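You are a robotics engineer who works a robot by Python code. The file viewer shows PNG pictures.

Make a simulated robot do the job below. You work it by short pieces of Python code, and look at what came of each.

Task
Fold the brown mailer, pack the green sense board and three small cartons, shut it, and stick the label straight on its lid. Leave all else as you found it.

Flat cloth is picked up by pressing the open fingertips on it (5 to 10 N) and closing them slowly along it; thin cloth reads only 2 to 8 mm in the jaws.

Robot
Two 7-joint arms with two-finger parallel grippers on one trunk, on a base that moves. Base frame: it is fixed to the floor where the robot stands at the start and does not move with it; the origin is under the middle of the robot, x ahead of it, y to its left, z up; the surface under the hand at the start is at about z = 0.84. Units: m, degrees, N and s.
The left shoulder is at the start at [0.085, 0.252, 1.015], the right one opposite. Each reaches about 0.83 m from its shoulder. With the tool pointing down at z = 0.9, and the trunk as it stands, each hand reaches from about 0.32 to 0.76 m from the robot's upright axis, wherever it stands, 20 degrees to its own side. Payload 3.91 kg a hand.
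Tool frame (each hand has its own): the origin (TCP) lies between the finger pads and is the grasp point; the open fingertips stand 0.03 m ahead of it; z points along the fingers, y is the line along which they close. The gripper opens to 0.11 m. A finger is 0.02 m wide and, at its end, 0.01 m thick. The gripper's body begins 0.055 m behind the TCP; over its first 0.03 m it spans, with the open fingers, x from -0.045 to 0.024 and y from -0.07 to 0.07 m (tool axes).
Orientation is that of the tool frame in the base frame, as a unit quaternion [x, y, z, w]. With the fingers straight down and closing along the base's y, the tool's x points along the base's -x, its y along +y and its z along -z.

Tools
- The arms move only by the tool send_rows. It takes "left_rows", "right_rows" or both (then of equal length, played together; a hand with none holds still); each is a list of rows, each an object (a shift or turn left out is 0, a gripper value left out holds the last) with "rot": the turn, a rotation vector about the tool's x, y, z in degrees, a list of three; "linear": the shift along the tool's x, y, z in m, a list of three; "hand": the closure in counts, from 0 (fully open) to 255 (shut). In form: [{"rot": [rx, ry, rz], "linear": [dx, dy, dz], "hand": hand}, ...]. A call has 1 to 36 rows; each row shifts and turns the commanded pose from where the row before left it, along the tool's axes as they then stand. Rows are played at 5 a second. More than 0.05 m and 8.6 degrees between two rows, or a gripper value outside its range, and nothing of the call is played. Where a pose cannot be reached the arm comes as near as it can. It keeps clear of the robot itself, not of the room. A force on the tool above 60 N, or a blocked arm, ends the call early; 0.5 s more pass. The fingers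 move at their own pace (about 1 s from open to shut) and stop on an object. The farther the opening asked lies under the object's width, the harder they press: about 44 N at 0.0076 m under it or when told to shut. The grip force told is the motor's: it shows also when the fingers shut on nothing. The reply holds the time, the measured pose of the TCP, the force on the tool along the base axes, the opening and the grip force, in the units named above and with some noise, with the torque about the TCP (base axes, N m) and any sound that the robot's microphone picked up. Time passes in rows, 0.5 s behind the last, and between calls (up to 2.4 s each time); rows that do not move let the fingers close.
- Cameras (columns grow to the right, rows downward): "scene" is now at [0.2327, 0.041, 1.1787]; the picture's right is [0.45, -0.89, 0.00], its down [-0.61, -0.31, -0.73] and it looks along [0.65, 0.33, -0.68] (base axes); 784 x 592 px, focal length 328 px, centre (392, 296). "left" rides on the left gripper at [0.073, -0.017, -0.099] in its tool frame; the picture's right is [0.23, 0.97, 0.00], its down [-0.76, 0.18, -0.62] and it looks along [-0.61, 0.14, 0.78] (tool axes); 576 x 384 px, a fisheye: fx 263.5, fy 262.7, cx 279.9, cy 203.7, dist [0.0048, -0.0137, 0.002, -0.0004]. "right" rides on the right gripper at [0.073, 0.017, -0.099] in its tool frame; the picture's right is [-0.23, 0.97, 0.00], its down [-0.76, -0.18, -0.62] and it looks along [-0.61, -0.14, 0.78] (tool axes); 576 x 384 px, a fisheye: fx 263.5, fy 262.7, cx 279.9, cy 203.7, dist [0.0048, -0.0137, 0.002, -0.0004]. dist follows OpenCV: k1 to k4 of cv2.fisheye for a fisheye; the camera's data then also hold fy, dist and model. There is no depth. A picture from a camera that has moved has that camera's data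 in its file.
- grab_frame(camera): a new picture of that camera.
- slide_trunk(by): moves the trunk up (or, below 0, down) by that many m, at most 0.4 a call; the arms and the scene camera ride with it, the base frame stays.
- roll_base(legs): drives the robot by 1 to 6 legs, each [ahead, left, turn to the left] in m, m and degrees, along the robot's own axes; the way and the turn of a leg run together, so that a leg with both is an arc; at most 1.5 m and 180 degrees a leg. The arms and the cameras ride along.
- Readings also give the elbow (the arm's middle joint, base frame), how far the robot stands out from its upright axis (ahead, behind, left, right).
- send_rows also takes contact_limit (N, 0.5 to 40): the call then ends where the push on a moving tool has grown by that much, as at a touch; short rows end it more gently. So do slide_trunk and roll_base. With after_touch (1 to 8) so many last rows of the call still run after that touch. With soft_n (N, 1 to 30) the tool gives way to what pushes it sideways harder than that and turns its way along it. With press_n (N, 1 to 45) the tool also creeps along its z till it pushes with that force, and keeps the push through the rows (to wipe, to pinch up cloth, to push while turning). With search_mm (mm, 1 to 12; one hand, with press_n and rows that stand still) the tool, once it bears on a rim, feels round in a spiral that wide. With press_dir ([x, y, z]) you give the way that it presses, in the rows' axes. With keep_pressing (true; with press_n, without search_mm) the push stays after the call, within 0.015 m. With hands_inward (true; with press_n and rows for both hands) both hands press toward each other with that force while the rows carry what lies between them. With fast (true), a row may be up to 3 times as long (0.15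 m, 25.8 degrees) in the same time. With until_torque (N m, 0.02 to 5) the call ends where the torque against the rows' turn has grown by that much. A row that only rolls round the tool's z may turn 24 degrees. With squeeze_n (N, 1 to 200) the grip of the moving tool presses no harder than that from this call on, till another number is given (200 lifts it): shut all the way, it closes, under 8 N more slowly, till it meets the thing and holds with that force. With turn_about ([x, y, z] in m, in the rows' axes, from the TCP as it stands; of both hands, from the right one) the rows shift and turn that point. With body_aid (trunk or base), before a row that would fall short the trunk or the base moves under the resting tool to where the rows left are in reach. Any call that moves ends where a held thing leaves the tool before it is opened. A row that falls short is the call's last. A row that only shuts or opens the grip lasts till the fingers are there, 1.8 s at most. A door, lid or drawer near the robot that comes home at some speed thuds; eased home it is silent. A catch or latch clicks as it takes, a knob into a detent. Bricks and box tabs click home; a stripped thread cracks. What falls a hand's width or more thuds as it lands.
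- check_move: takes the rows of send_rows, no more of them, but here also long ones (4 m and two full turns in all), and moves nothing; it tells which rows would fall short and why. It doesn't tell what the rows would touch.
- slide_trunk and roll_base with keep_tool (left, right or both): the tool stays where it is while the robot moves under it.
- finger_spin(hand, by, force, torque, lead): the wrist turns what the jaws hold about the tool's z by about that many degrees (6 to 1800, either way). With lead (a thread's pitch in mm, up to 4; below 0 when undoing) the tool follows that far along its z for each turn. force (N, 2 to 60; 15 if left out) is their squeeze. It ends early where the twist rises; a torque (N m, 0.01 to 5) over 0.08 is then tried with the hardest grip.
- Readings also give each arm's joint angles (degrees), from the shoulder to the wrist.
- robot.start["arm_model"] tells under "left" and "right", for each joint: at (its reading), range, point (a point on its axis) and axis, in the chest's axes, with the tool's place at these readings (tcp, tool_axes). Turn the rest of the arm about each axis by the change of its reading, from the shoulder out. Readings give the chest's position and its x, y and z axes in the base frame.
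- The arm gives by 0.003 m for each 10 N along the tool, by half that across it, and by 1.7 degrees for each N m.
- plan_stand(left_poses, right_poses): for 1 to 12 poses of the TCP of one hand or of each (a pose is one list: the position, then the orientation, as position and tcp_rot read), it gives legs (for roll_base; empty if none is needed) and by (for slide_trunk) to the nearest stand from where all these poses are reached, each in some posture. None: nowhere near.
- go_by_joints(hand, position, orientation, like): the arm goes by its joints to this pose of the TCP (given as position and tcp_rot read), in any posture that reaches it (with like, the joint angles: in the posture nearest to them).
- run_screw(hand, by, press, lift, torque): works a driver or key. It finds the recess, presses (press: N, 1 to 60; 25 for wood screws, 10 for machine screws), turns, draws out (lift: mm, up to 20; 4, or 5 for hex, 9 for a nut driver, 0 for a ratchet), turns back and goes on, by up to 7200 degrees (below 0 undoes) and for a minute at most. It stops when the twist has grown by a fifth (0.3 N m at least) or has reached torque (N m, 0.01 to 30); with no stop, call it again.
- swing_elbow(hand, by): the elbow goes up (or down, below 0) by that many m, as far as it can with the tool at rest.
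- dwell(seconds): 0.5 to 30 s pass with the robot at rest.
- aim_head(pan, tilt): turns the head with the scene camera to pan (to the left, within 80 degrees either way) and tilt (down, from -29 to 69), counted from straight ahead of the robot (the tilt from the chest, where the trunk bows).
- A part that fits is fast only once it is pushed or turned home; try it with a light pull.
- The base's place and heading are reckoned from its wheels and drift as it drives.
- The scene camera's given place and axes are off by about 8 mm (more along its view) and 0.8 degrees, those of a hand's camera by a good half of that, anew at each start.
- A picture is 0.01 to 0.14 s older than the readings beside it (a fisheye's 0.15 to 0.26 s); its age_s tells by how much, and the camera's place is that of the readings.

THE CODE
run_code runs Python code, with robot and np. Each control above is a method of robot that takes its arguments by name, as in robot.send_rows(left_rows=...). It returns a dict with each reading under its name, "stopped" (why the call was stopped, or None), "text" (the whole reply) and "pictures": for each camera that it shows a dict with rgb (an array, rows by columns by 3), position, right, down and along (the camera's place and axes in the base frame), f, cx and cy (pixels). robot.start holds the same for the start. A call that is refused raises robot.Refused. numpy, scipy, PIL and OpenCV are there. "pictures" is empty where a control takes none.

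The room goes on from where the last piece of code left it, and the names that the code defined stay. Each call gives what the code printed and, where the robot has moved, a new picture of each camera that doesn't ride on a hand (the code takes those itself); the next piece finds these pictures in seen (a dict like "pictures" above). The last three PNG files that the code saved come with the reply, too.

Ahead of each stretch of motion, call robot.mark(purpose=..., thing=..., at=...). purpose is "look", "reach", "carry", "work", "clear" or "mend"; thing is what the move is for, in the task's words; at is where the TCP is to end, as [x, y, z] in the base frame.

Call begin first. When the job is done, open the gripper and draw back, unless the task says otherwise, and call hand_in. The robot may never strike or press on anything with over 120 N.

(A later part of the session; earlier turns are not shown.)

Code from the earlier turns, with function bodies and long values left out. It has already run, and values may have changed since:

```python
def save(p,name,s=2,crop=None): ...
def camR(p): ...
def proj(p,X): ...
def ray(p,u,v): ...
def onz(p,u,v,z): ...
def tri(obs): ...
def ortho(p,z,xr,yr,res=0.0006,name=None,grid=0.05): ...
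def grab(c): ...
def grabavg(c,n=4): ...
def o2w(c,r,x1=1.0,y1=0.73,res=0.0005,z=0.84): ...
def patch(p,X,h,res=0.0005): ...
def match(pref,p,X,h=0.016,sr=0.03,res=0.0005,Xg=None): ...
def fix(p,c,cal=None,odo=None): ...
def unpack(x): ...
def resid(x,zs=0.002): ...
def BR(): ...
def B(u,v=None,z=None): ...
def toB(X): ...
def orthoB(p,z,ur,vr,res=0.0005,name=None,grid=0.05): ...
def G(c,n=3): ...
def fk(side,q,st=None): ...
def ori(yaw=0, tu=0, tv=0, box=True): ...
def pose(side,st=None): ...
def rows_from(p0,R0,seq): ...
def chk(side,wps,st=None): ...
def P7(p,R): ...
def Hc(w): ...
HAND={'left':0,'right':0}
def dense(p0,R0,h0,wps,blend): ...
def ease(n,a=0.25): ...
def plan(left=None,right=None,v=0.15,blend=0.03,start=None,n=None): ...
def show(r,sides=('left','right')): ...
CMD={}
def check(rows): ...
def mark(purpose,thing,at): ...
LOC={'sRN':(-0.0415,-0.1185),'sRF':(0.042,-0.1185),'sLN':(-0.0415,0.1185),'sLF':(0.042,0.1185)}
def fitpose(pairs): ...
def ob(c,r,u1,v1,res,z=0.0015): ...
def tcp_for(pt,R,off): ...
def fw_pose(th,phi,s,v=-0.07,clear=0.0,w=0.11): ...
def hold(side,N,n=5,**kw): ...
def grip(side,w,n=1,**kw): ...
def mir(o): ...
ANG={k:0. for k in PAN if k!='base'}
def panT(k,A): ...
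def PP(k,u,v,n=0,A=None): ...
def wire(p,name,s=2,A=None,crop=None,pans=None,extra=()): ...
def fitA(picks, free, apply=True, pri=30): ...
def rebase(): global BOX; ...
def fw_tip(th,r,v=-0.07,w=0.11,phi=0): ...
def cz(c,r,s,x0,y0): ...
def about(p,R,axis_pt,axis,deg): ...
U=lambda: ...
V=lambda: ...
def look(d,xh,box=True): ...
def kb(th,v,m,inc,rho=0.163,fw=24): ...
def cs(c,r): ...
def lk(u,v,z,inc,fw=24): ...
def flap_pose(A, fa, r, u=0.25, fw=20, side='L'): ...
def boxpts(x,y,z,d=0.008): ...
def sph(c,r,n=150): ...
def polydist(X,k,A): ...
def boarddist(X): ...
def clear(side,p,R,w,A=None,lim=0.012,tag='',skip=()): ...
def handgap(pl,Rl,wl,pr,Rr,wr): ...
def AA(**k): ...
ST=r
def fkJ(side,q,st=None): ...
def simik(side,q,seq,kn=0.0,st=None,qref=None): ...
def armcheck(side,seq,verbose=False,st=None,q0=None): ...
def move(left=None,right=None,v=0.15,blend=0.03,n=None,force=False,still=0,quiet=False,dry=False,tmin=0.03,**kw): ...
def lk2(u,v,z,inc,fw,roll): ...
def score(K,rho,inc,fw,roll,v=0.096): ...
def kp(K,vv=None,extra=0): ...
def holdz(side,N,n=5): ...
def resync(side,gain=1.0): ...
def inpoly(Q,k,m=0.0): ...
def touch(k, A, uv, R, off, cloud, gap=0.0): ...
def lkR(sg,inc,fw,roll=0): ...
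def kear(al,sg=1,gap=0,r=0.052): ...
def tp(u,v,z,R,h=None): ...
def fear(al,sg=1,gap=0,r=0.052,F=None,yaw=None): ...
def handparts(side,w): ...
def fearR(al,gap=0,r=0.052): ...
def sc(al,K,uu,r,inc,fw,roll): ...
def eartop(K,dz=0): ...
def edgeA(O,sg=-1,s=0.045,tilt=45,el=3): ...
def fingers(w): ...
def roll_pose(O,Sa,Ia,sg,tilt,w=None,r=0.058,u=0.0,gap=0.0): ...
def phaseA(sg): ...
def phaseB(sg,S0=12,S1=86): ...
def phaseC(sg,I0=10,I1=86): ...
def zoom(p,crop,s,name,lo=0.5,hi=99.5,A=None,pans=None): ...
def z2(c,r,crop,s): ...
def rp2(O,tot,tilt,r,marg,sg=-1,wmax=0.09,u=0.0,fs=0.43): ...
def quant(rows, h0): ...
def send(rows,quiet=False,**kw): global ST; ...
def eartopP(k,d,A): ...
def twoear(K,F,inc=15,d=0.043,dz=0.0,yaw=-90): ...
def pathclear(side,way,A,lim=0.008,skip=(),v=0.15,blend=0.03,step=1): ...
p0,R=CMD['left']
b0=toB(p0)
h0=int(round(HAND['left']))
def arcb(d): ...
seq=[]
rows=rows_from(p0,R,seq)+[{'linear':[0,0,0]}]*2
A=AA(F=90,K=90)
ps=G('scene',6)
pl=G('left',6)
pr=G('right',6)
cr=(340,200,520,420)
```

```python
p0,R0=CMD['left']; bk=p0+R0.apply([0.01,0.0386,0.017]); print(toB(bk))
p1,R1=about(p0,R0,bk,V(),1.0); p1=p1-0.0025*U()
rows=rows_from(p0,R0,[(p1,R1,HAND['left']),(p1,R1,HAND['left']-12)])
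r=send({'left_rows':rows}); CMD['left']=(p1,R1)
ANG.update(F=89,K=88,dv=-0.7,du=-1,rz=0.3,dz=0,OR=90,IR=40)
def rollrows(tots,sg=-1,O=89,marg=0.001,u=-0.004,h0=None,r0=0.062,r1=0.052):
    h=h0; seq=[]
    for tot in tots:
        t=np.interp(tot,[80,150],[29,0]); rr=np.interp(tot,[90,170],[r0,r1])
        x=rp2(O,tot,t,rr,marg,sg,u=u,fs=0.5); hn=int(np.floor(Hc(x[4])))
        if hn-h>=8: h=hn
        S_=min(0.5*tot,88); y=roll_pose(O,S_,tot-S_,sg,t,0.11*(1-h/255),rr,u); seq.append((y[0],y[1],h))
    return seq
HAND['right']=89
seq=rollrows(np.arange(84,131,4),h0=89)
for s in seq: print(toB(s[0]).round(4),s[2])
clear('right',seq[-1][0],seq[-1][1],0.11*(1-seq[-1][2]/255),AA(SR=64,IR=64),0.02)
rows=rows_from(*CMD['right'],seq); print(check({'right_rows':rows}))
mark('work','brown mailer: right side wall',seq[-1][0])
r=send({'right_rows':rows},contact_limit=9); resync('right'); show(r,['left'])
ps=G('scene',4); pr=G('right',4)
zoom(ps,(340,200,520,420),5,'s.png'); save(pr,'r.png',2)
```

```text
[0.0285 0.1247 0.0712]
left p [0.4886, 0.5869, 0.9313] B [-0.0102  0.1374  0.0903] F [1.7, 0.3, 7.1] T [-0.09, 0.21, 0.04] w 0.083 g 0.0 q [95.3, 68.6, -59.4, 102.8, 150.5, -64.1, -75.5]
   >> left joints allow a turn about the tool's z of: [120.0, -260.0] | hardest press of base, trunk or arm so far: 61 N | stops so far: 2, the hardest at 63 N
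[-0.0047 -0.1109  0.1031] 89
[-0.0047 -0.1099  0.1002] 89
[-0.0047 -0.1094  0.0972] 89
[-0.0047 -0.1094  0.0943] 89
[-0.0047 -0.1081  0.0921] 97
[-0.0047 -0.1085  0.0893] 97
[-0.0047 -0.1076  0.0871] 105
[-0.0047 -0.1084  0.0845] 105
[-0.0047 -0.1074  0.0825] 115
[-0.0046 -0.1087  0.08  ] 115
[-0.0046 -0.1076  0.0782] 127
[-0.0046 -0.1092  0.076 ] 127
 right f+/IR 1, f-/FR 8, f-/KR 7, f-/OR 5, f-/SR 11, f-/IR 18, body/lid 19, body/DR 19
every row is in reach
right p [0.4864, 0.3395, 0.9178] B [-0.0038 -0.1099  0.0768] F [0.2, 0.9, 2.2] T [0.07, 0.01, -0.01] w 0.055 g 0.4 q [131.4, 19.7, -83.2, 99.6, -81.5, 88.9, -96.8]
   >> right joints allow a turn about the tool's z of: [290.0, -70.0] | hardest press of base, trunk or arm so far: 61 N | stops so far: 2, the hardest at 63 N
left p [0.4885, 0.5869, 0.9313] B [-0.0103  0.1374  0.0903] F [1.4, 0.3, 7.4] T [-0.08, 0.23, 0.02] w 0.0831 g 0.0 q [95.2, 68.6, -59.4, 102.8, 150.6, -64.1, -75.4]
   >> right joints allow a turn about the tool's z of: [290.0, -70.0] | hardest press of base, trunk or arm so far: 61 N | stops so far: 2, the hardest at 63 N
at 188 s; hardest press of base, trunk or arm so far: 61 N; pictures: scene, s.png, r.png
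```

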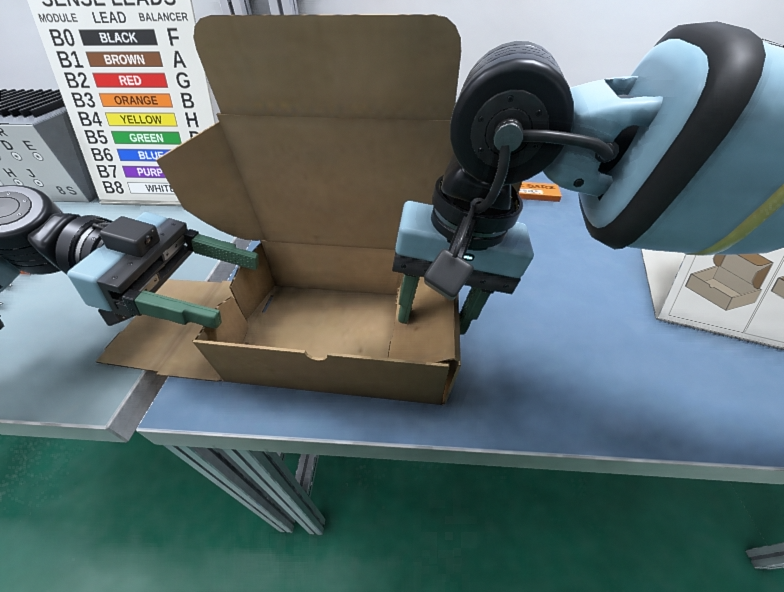

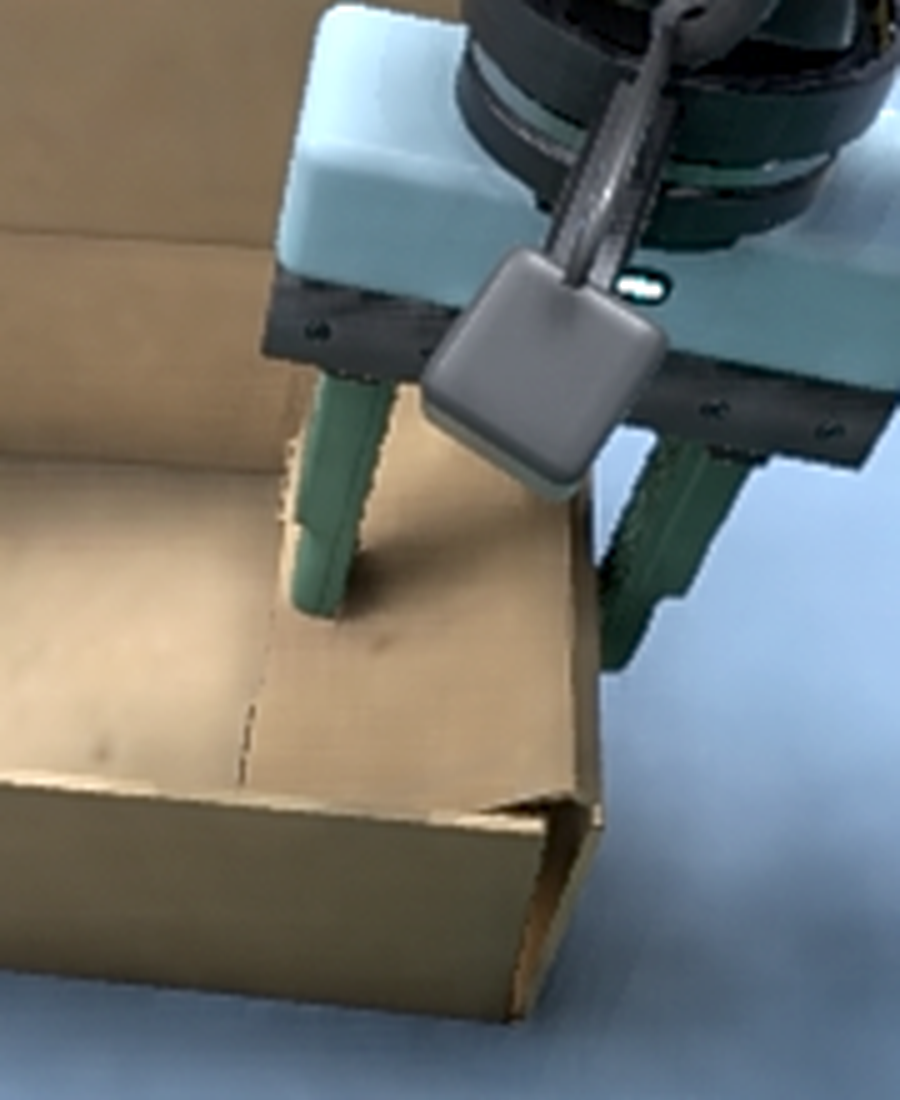

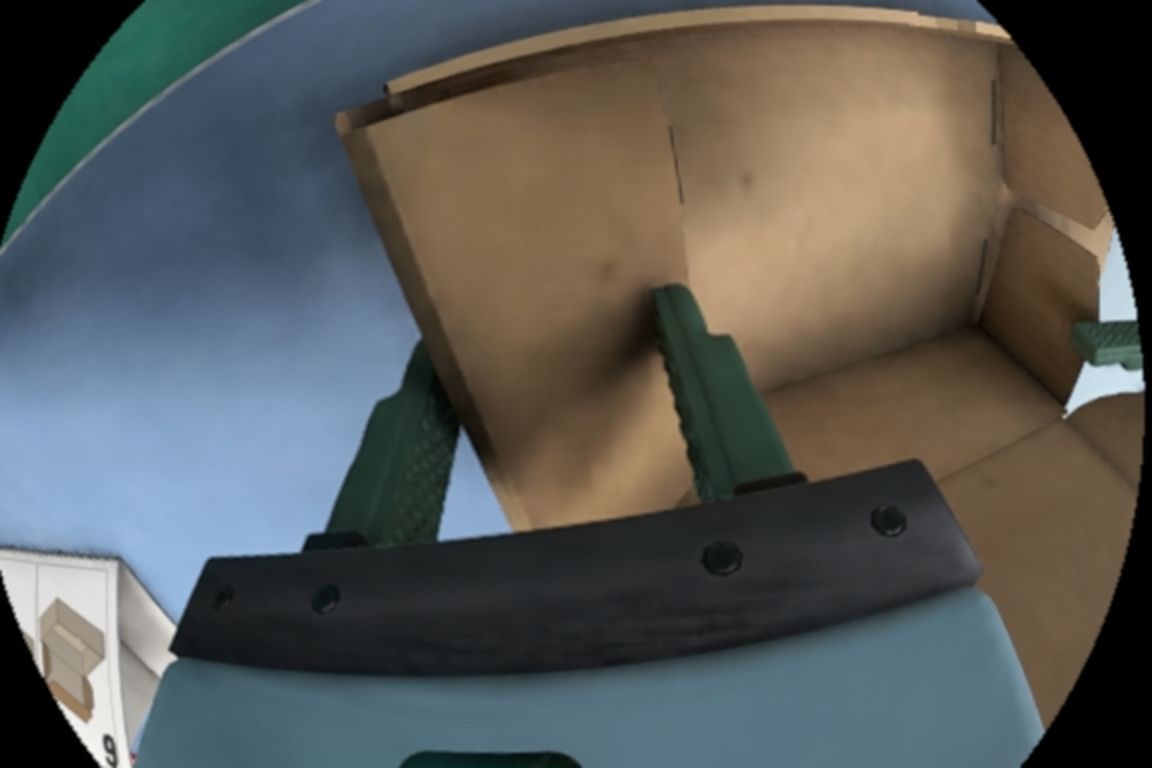

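```python
seq=rollrows(np.arange(133,174,5),h0=127,O=89.5,marg=0.0)
for s in seq: print(toB(s[0]).round(4),s[2],round(0.11*(1-s[2]/255),4))
clear('right',seq[-1][0],seq[-1][1],0.11*(1-seq[-1][2]/255),AA(SR=87,IR=86),0.02)
rows=rows_from(*CMD['right'],seq); print(check({'right_rows':rows}))
r=send({'right_rows':rows},contact_limit=12); resync('right'); show(r,['left'])
ps=G('scene',4); pr=G('right',4)
zoom(ps,(340,200,520,420),5,'s.png'); save(pr,'r.png',2)
```

```text
[-0.0046 -0.1076  0.0734] 143 0.0483
[-0.0046 -0.1082  0.0712] 152 0.0444
[-0.0046 -0.1089  0.0692] 161 0.0405
[-0.0045 -0.1098  0.0674] 170 0.0367
[-0.0045 -0.1117  0.0653] 178 0.0332
[-0.0045 -0.1136  0.0633] 188 0.0289
[-0.0045 -0.1157  0.0616] 198 0.0246
[-0.0045 -0.1179  0.0604] 208 0.0203
[-0.0044 -0.1201  0.0591] 218 0.016
 right f+/FR 12, f+/KR 13, f+/OR 14, f+/SR 7, f+/IR 1, f-/FR 4, f-/KR 3, f-/OR 2, f-/SR 2, f-/IR 9, body/lid 20, body/DR 20
every row is in reach
right p [0.4841, 0.3316, 0.9011] B [-0.0058 -0.1179  0.0601] F [0.5, 1.9, 2.2] T [0.08, 0.02, -0.01] w 0.0156 g 1.2 q [132.5, 16.6, -86.8, 97.4, -81.9, 94.4, -96.8]
   >> right joints allow a turn about the tool's z of: [290.0, -70.0] | hardest press of base, trunk or arm so far: 61 N | stops so far: 2, the hardest at 63 N
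left p [0.4883, 0.5871, 0.9313] B [-0.0106  0.1376  0.0903] F [1.9, 0.6, 6.5] T [-0.1, 0.23, 0.03] w 0.0831 g 0.0 q [95.2, 68.6, -59.4, 102.8, 150.6, -64.1, -75.4]
   >> right joints allow a turn about the tool's z of: [290.0, -70.0] | hardest press of base, trunk or arm so far: 61 N | stops so far: 2, the hardest at 63 N
at 190 s; hardest press of base, trunk or arm so far: 61 N; pictures: scene, s.png, r.png
```

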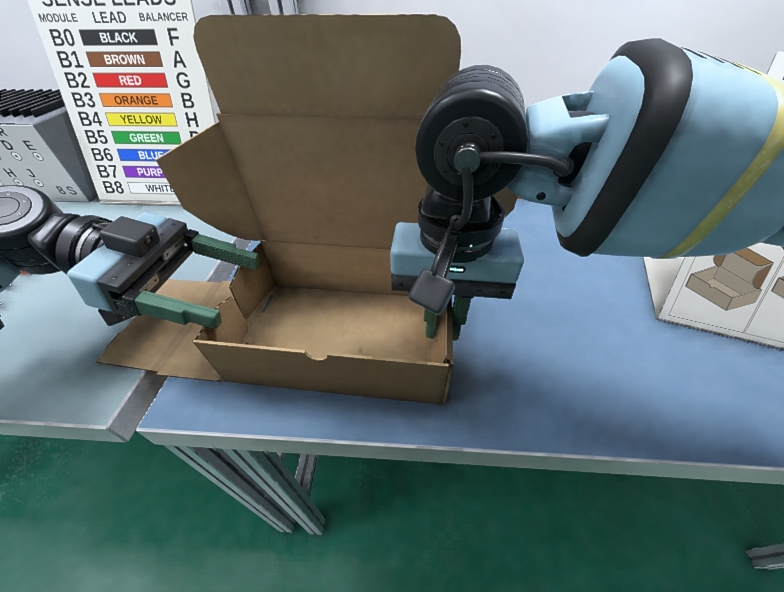

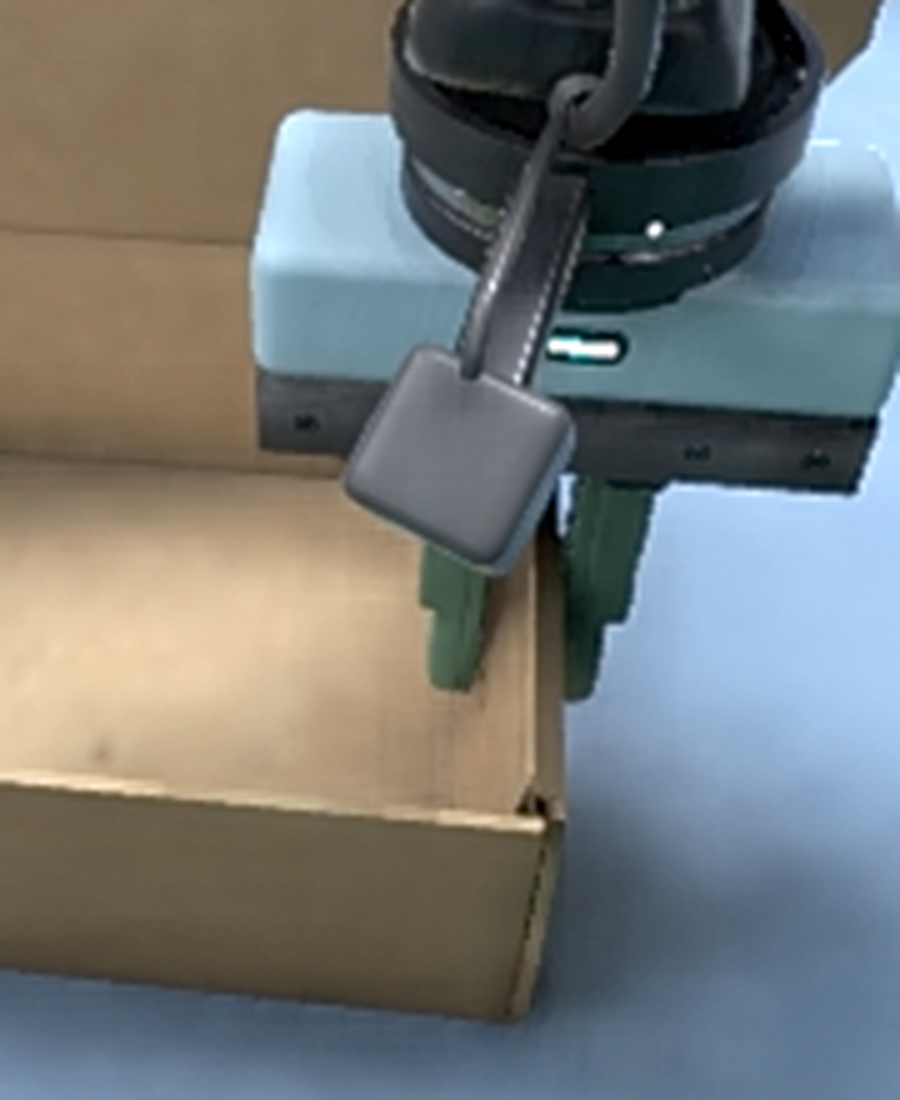

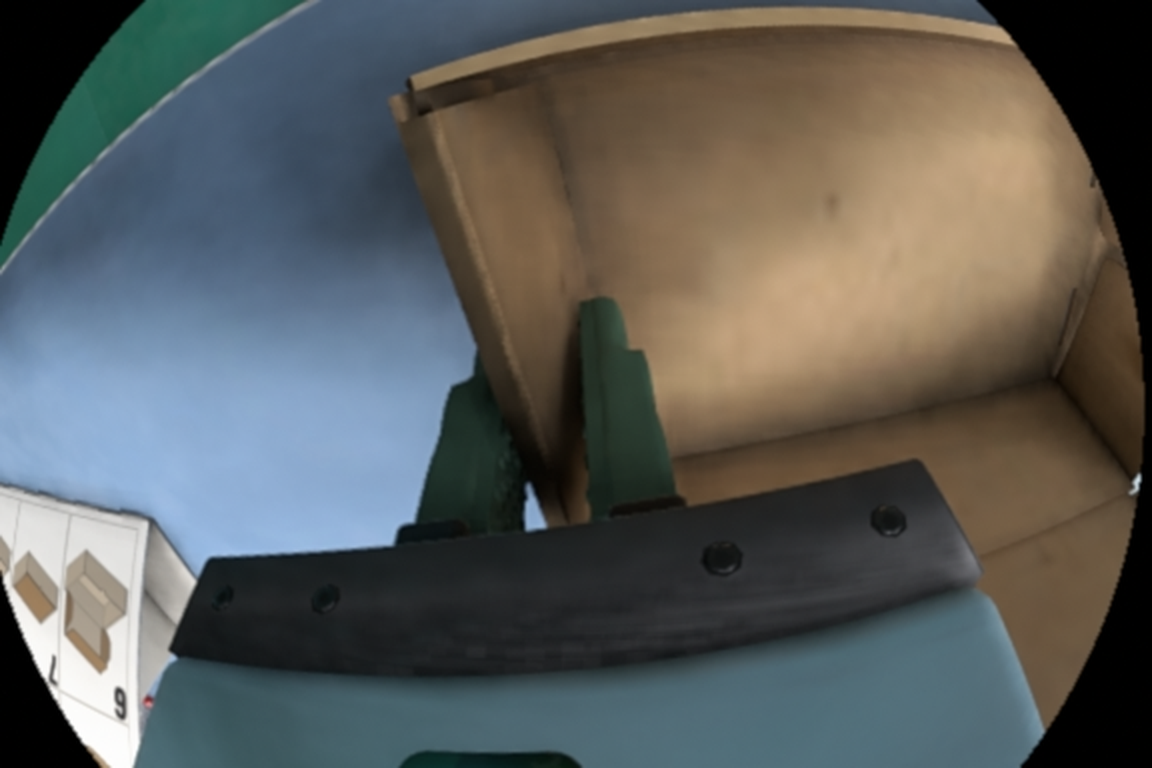

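```python
p,R=CMD['right']; b=toB(p)
rows=rows_from(p,R,[(B(b[0],-0.1213,b[2]-0.001),R,HAND['right']),(B(b[0],-0.1213,b[2]-0.001),R,255)])+[{'linear':[0,0,0]}]*3
r=send({'right_rows':rows},squeeze_n=25); resync('right'); show(r,['left'])
ps=G('scene',4); pr=G('right',4)
zoom(ps,(340,200,520,420),5,'s.png'); save(pr,'r.png',2)
```

```text
right p [0.4824, 0.3283, 0.8997] B [-0.0074 -0.1213  0.0587] F [-1.5, 3.9, -0.7] T [-0.1, 0.01, 0.0] w 0.0085 g 25.6 q [132.3, 17.1, -86.9, 98.2, -82.1, 94.3, -96.5]
   >> right joints allow a turn about the tool's z of: [290.0, -70.0] | hardest press of base, trunk or arm so far: 61 N | stops so far: 2, the hardest at 63 N
left p [0.4883, 0.5872, 0.9313] B [-0.0106  0.1377  0.0903] F [2.2, 1.5, 6.1] T [-0.09, 0.23, 0.03] w 0.083 g 0.1 q [95.3, 68.6, -59.4, 102.8, 150.6, -64.1, -75.4]
   >> right joints allow a turn about the tool's z of: [290.0, -70.0] | hardest press of base, trunk or arm so far: 61 N | stops so far: 2, the hardest at 63 N
at 192 s; hardest press of base, trunk or arm so far: 61 N; pictures: scene, s.png, r.png
```

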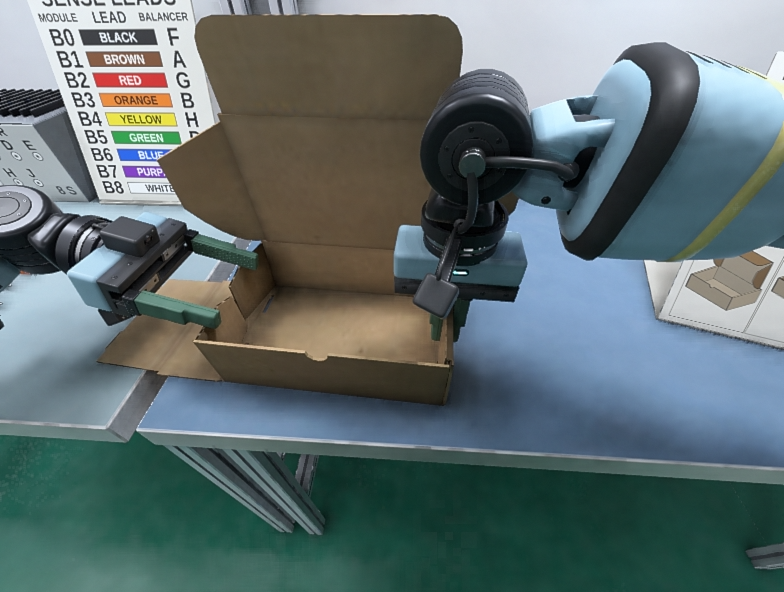

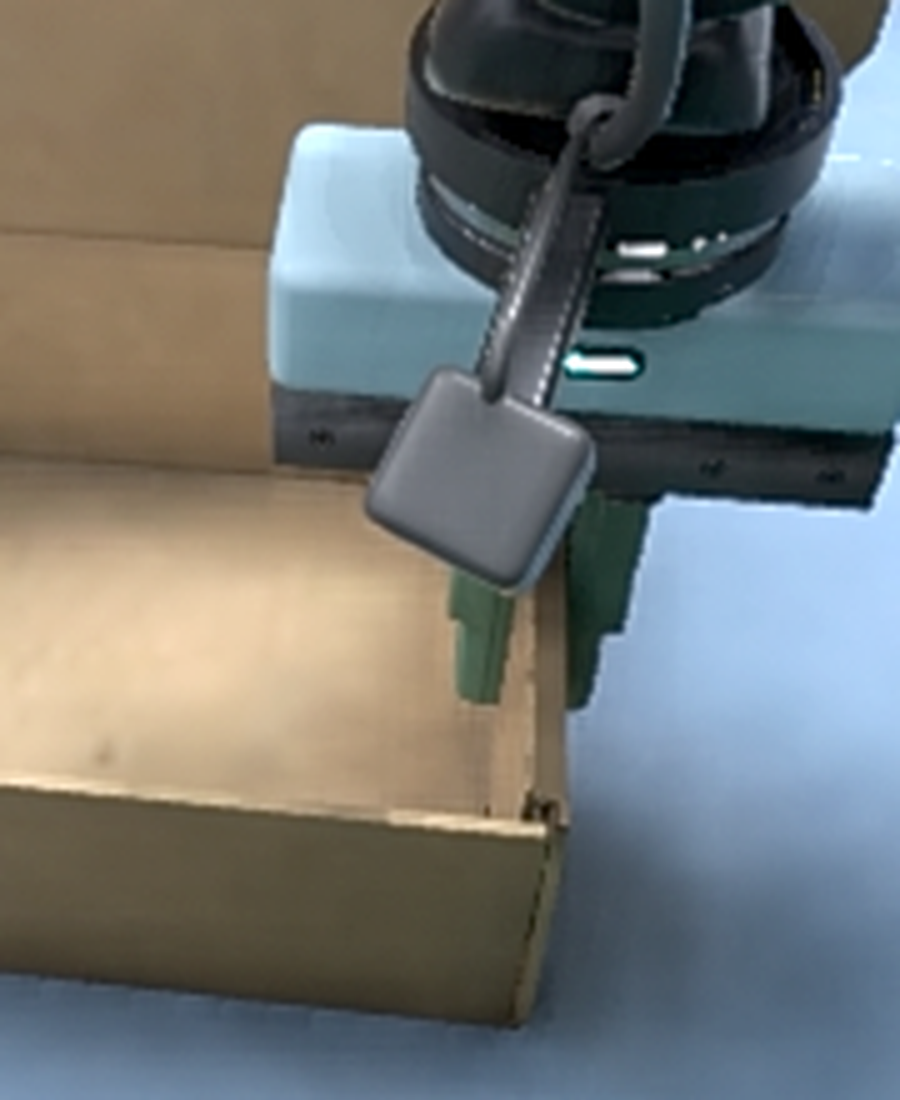

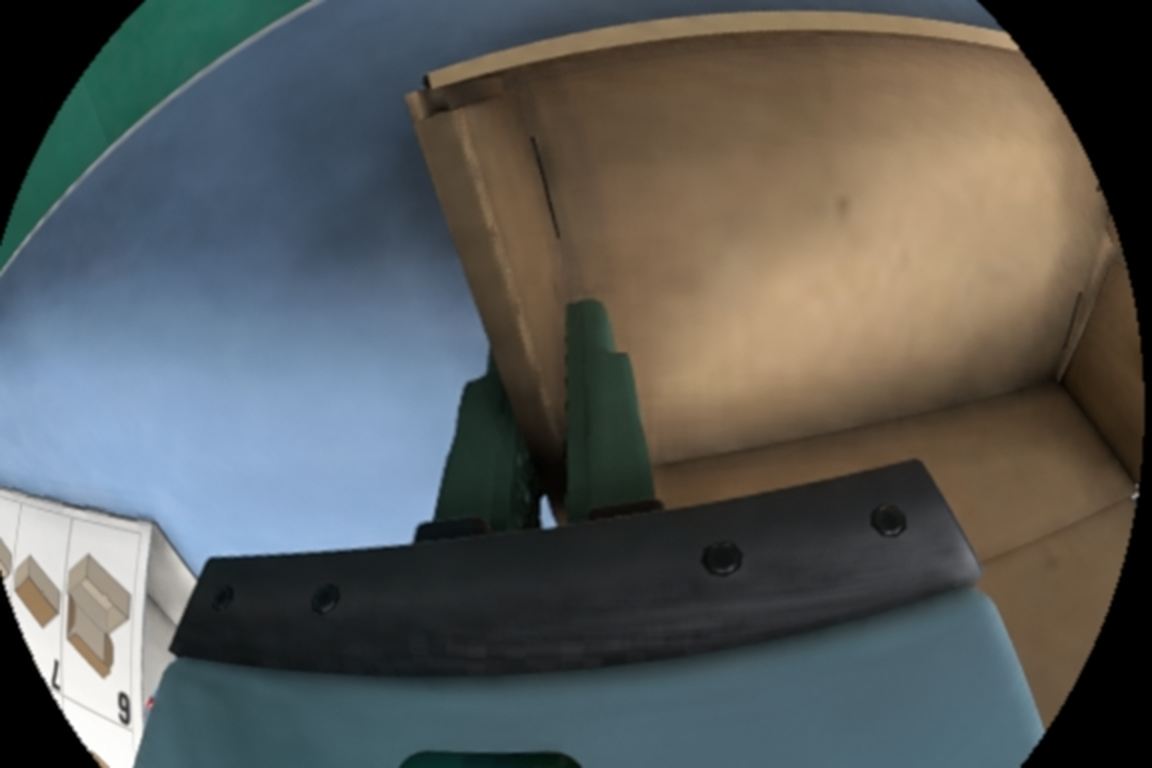

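```python
print(ST['text'][-700:])
pr=G('right',8); ps=G('scene',8); pl=G('left',6)
zoom(pr,(190,30,310,170),8,'r.png'); zoom(ps,(420,335,470,385),16,'s.png'); zoom(pl,(290,60,350,170),8,'l.png')
```

```text
.001, 0.001]
right_force: [-1.5, 3.9, -0.7]
right_mean force: [0.6, 4.07, 0.33]
right_torque: [-0.1, 0.01, 0.0]
right_width: 0.0085
right_grip_force: 25.6
right_joint angles: [132.3, 17.1, -86.9, 98.2, -82.1, 94.3, -96.5]
right_elbow: [0.4106, 0.0283, 1.0616]
right joints allow a turn about the tool's z of: [290.0, -70.0]
trunk travel left (down, up): [-0.278, 0.236]
robot x, y, heading: [-0.0038, 0.3474, 0.1]
stands out: [0.549, 0.319, 0.626, 0.378]
chest position: [0.0692, 0.3492, 1.0283]
chest axes: [[0.8217, 0.0032, -0.5699], [-0.0041, 1.0, -0.0002], [0.5699, 0.0025, 0.8217]]
head pan, tilt: [4.9, 44.9]
hardest press of base, trunk or arm so far: 61 N
stops so far: 2, the hardest at 63 N
at 192 s; hardest press of base, trunk or arm so far: 61 N; pictures: r.png, s.png, l.png
```

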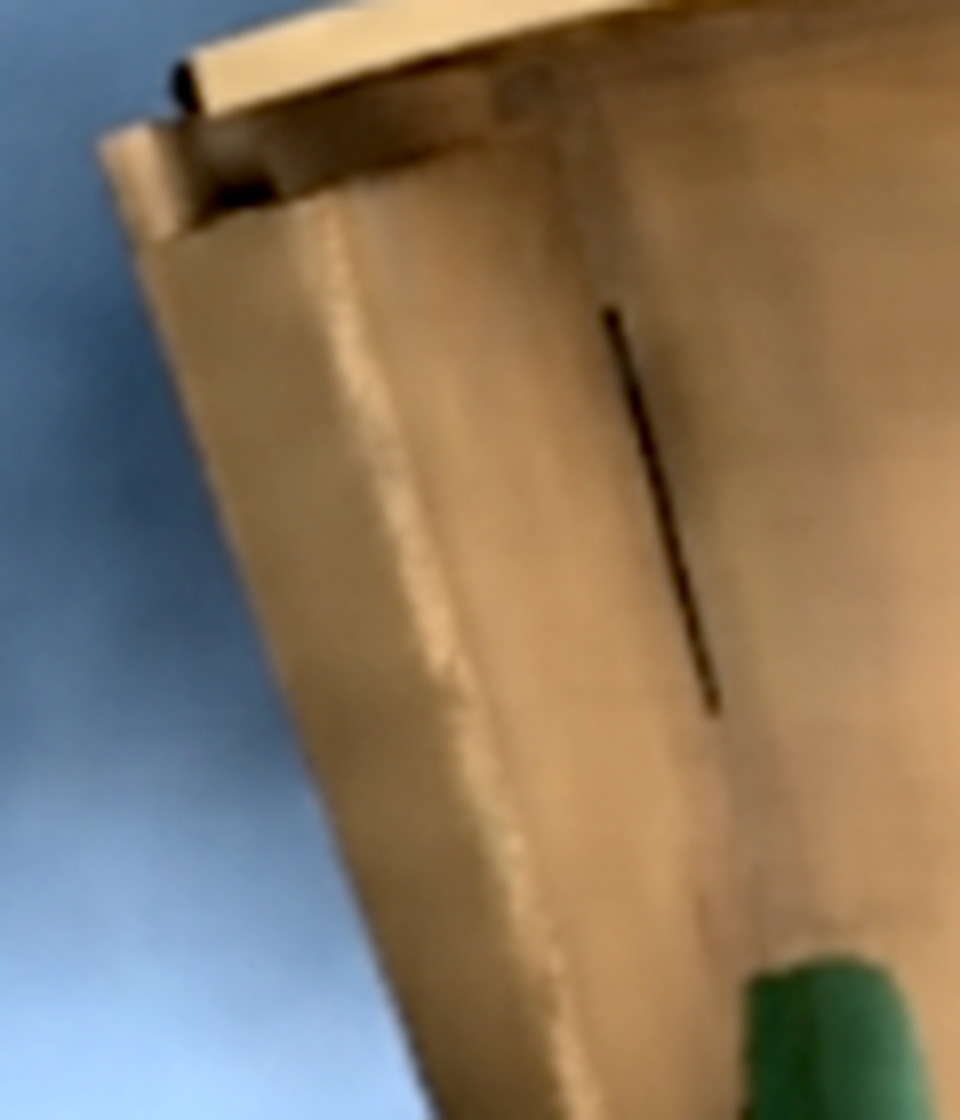

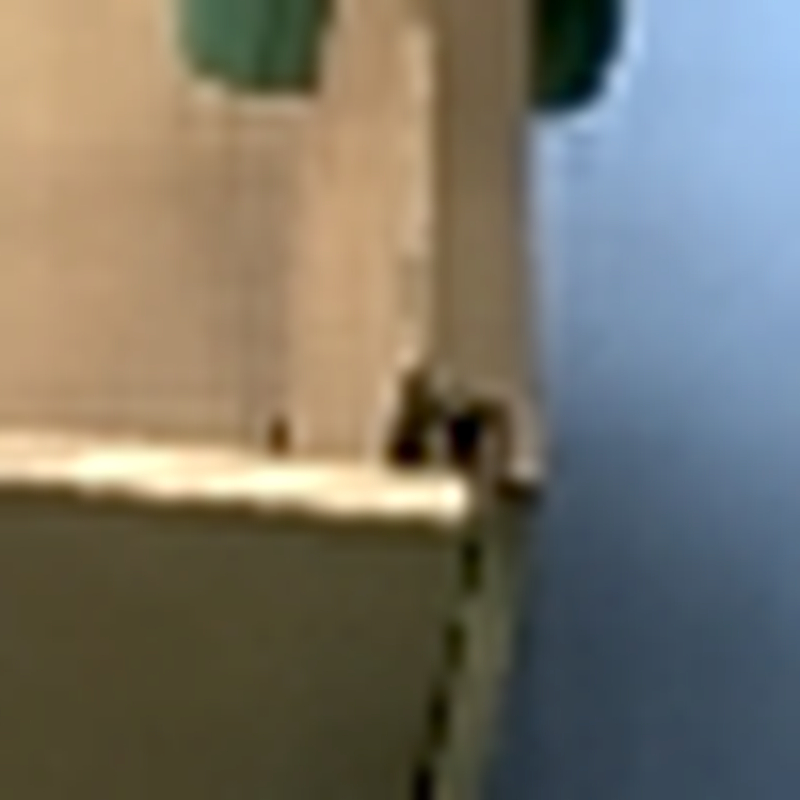

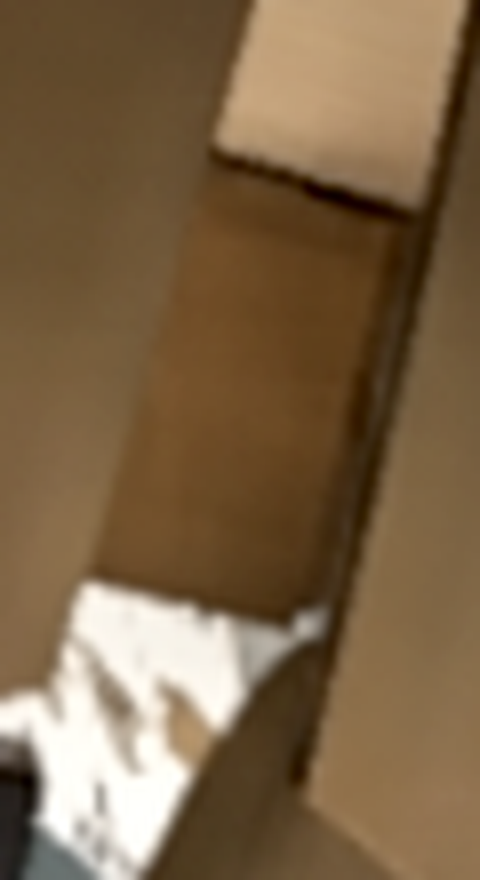

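```python
r=send({'right_rows':[{'linear':[0,0,0]}]*6},squeeze_n=18,press_n=28); resync('right'); show(r,['left'])
pr=G('right',6); ps=G('scene',6)
save(pr,'r.png',2); zoom(ps,(420,335,470,385),16,'s.png')
```

```text
right p [0.4824, 0.3282, 0.8994] B [-0.0074 -0.1214  0.0584] F [-2.9, 1.2, 29.7] T [-0.31, 0.19, -0.01] w 0.0085 g 26.5 q [132.1, 17.1, -86.8, 98.0, -82.4, 94.3, -96.7]
   >> right joints allow a turn about the tool's z of: [270.0, -70.0] | hardest press of base, trunk or arm so far: 61 N | stops so far: 2, the hardest at 63 N
left p [0.4873, 0.5882, 0.9293] B [-0.0116  0.1387  0.0883] F [3.3, 0.6, 5.0] T [-0.07, 0.2, 0.03] w 0.0827 g 0.1 q [95.2, 68.6, -59.5, 102.7, 150.5, -64.1, -75.4]
   >> right joints allow a turn about the tool's z of: [270.0, -70.0] | hardest press of base, trunk or arm so far: 61 N | stops so far: 2, the hardest at 63 N
at 193 s; hardest press of base, trunk or arm so far: 61 N; pictures: scene, r.png, s.png
```

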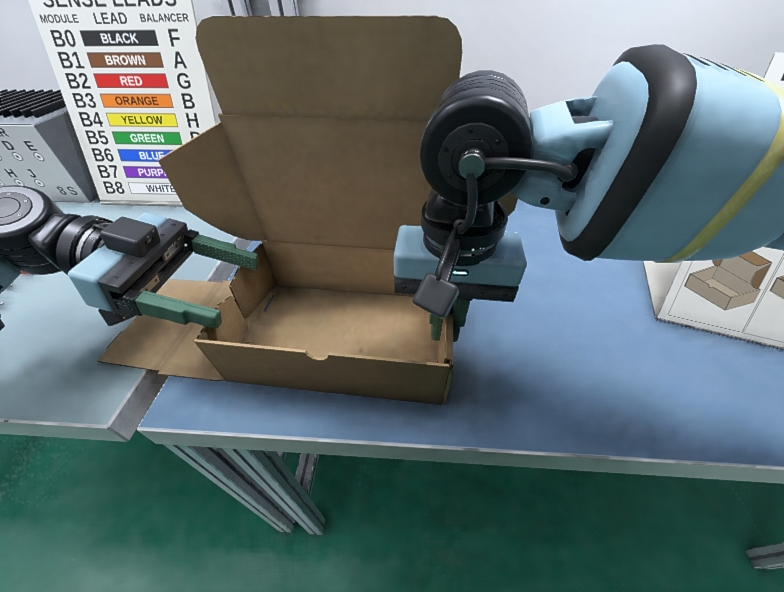

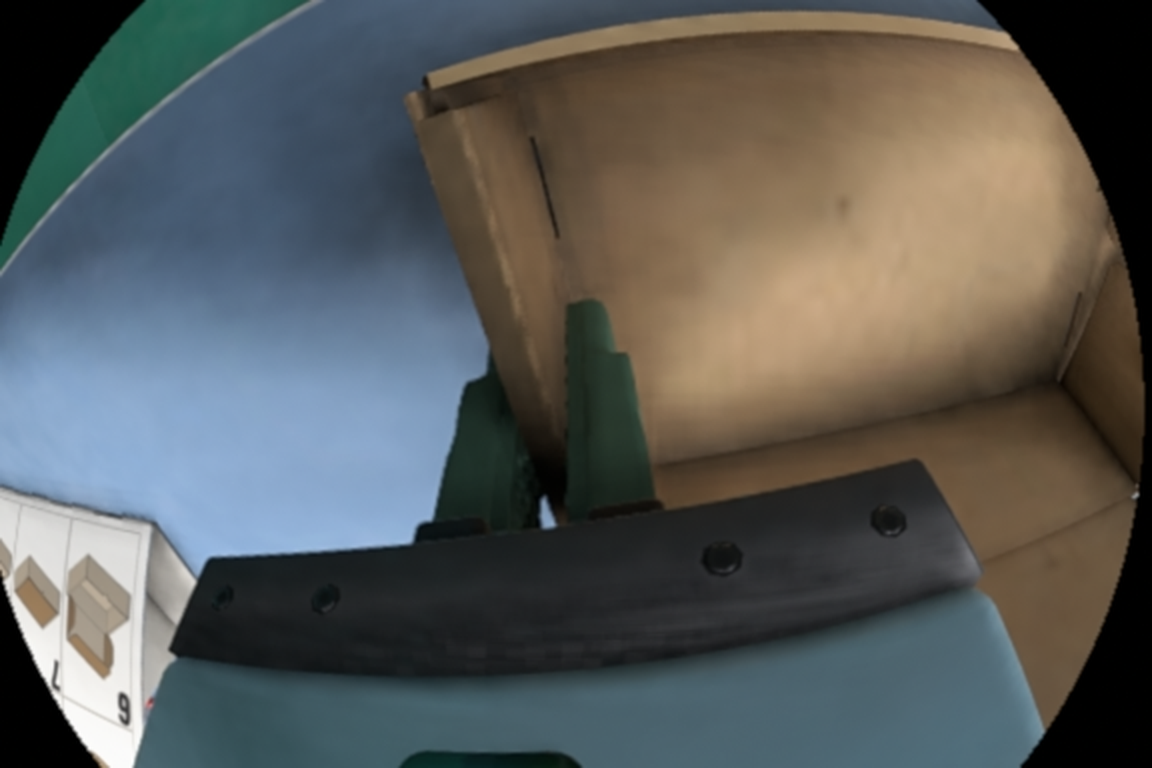

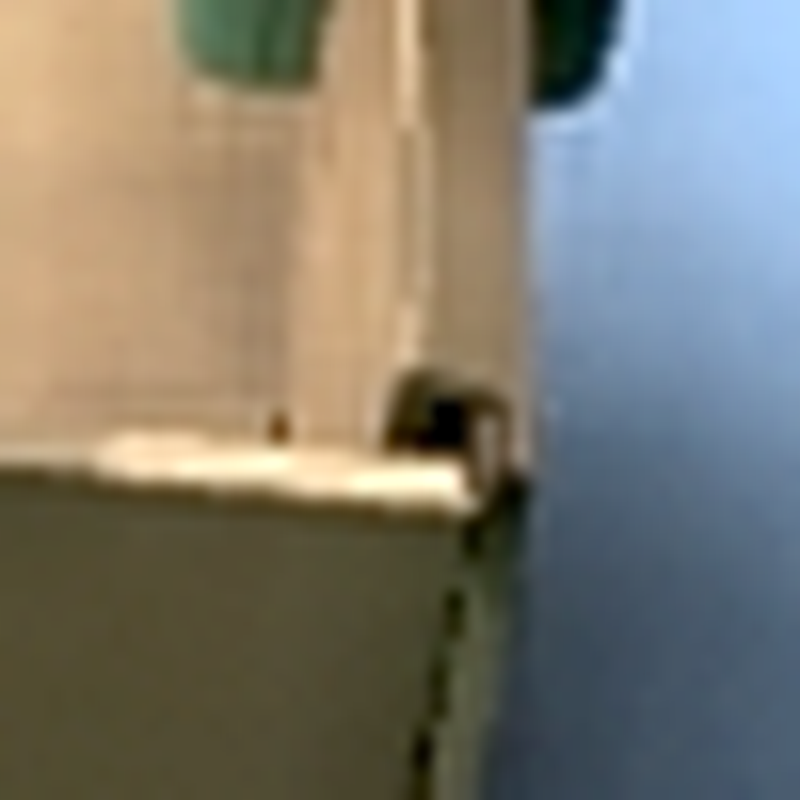

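```python
r=send({'right_rows':[{'linear':[0,0,0]}]*5},press_n=42); resync('right'); show(r,['left'])
pr=G('right',6); ps=G('scene',6)
save(pr,'r.png',2); zoom(ps,(420,335,470,385),16,'s.png')
```

```text
right p [0.4826, 0.3275, 0.8878] B [-0.0072 -0.1221  0.0468] F [-0.1, 0.7, 33.5] T [-0.51, 0.01, 0.01] w 0.0092 g 27.7 q [131.1, 17.4, -87.6, 98.9, -84.0, 93.2, -96.3]
   >> right joints allow a turn about the tool's z of: [270.0, -70.0] | hardest press of base, trunk or arm so far: 61 N | stops so far: 2, the hardest at 63 N
left p [0.4862, 0.5869, 0.9319] B [-0.0126  0.1373  0.0909] F [1.9, 0.2, 4.7] T [-0.05, 0.19, 0.05] w 0.0831 g 0.1 q [95.2, 68.6, -59.5, 102.8, 150.5, -64.1, -75.5]
   >> right joints allow a turn about the tool's z of: [270.0, -70.0] | hardest press of base, trunk or arm so far: 61 N | stops so far: 2, the hardest at 63 N
at 194 s; hardest press of base, trunk or arm so far: 61 N; pictures: scene, r.png, s.png
```

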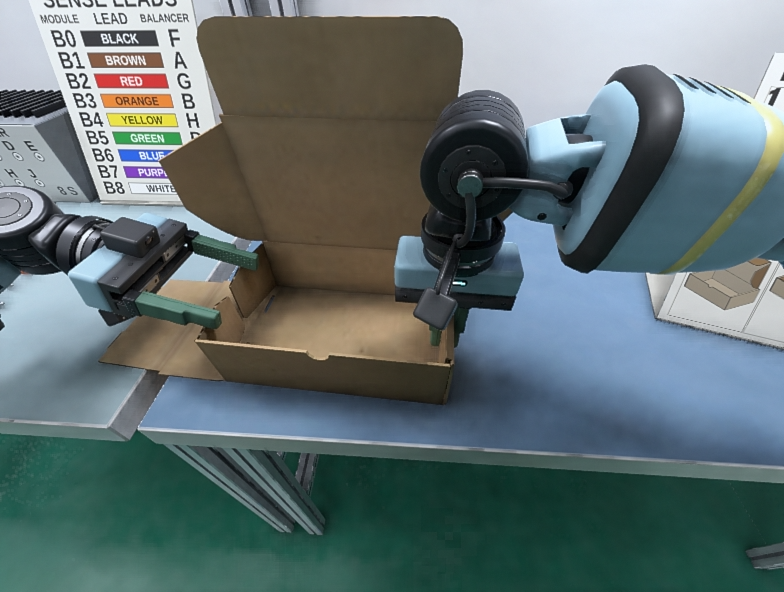

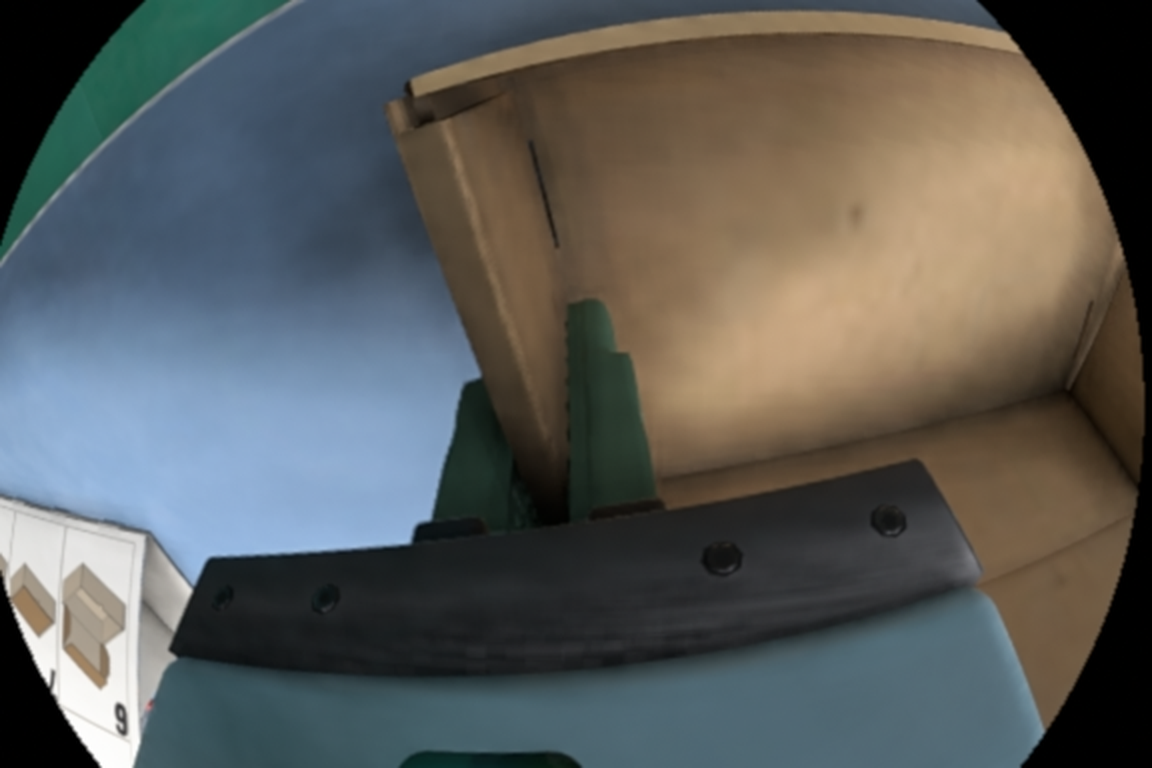

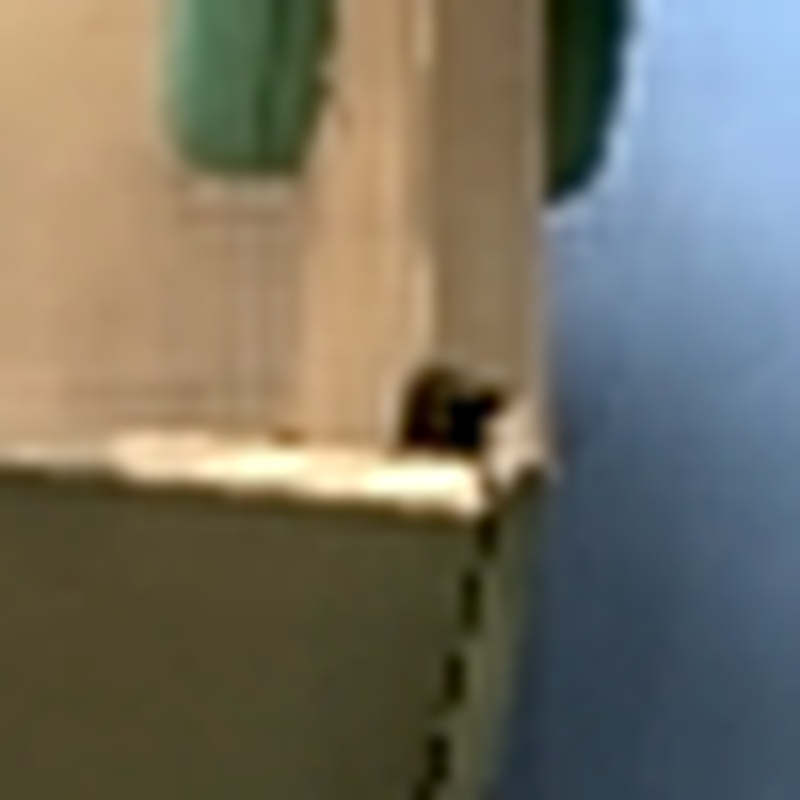

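```python
pr=G('right',16); pl=G('left',16); ps=G('scene',12)
zoom(pr,(235,35,305,155),9,'r.png',lo=0.1,hi=99.9); zoom(pl,(295,65,345,105),18,'l.png')
zoom(ps,(240,280,300,370),12,'s.png')
for c,r_ in [(530,141),(557,247)]: print(toB(onz(pr,c/2,r_/2,0.841+0.003)).round(4))
print(LOC); print(toB(pr['position']),toB(pl['position']))
```

```text
[-0.0589 -0.1151  0.003 ]
[-0.0275 -0.1151  0.003 ]
{'sRN': (-0.0415, -0.1185), 'sRF': (0.042, -0.1185), 'sLN': (-0.0415, 0.1185), 'sLF': (0.042, 0.1185)}
[-0.0817 -0.1022  0.1425] [-0.034   0.2525  0.0413]
at 194 s; hardest press of base, trunk or arm so far: 61 N; pictures: r.png, l.png, s.png
```

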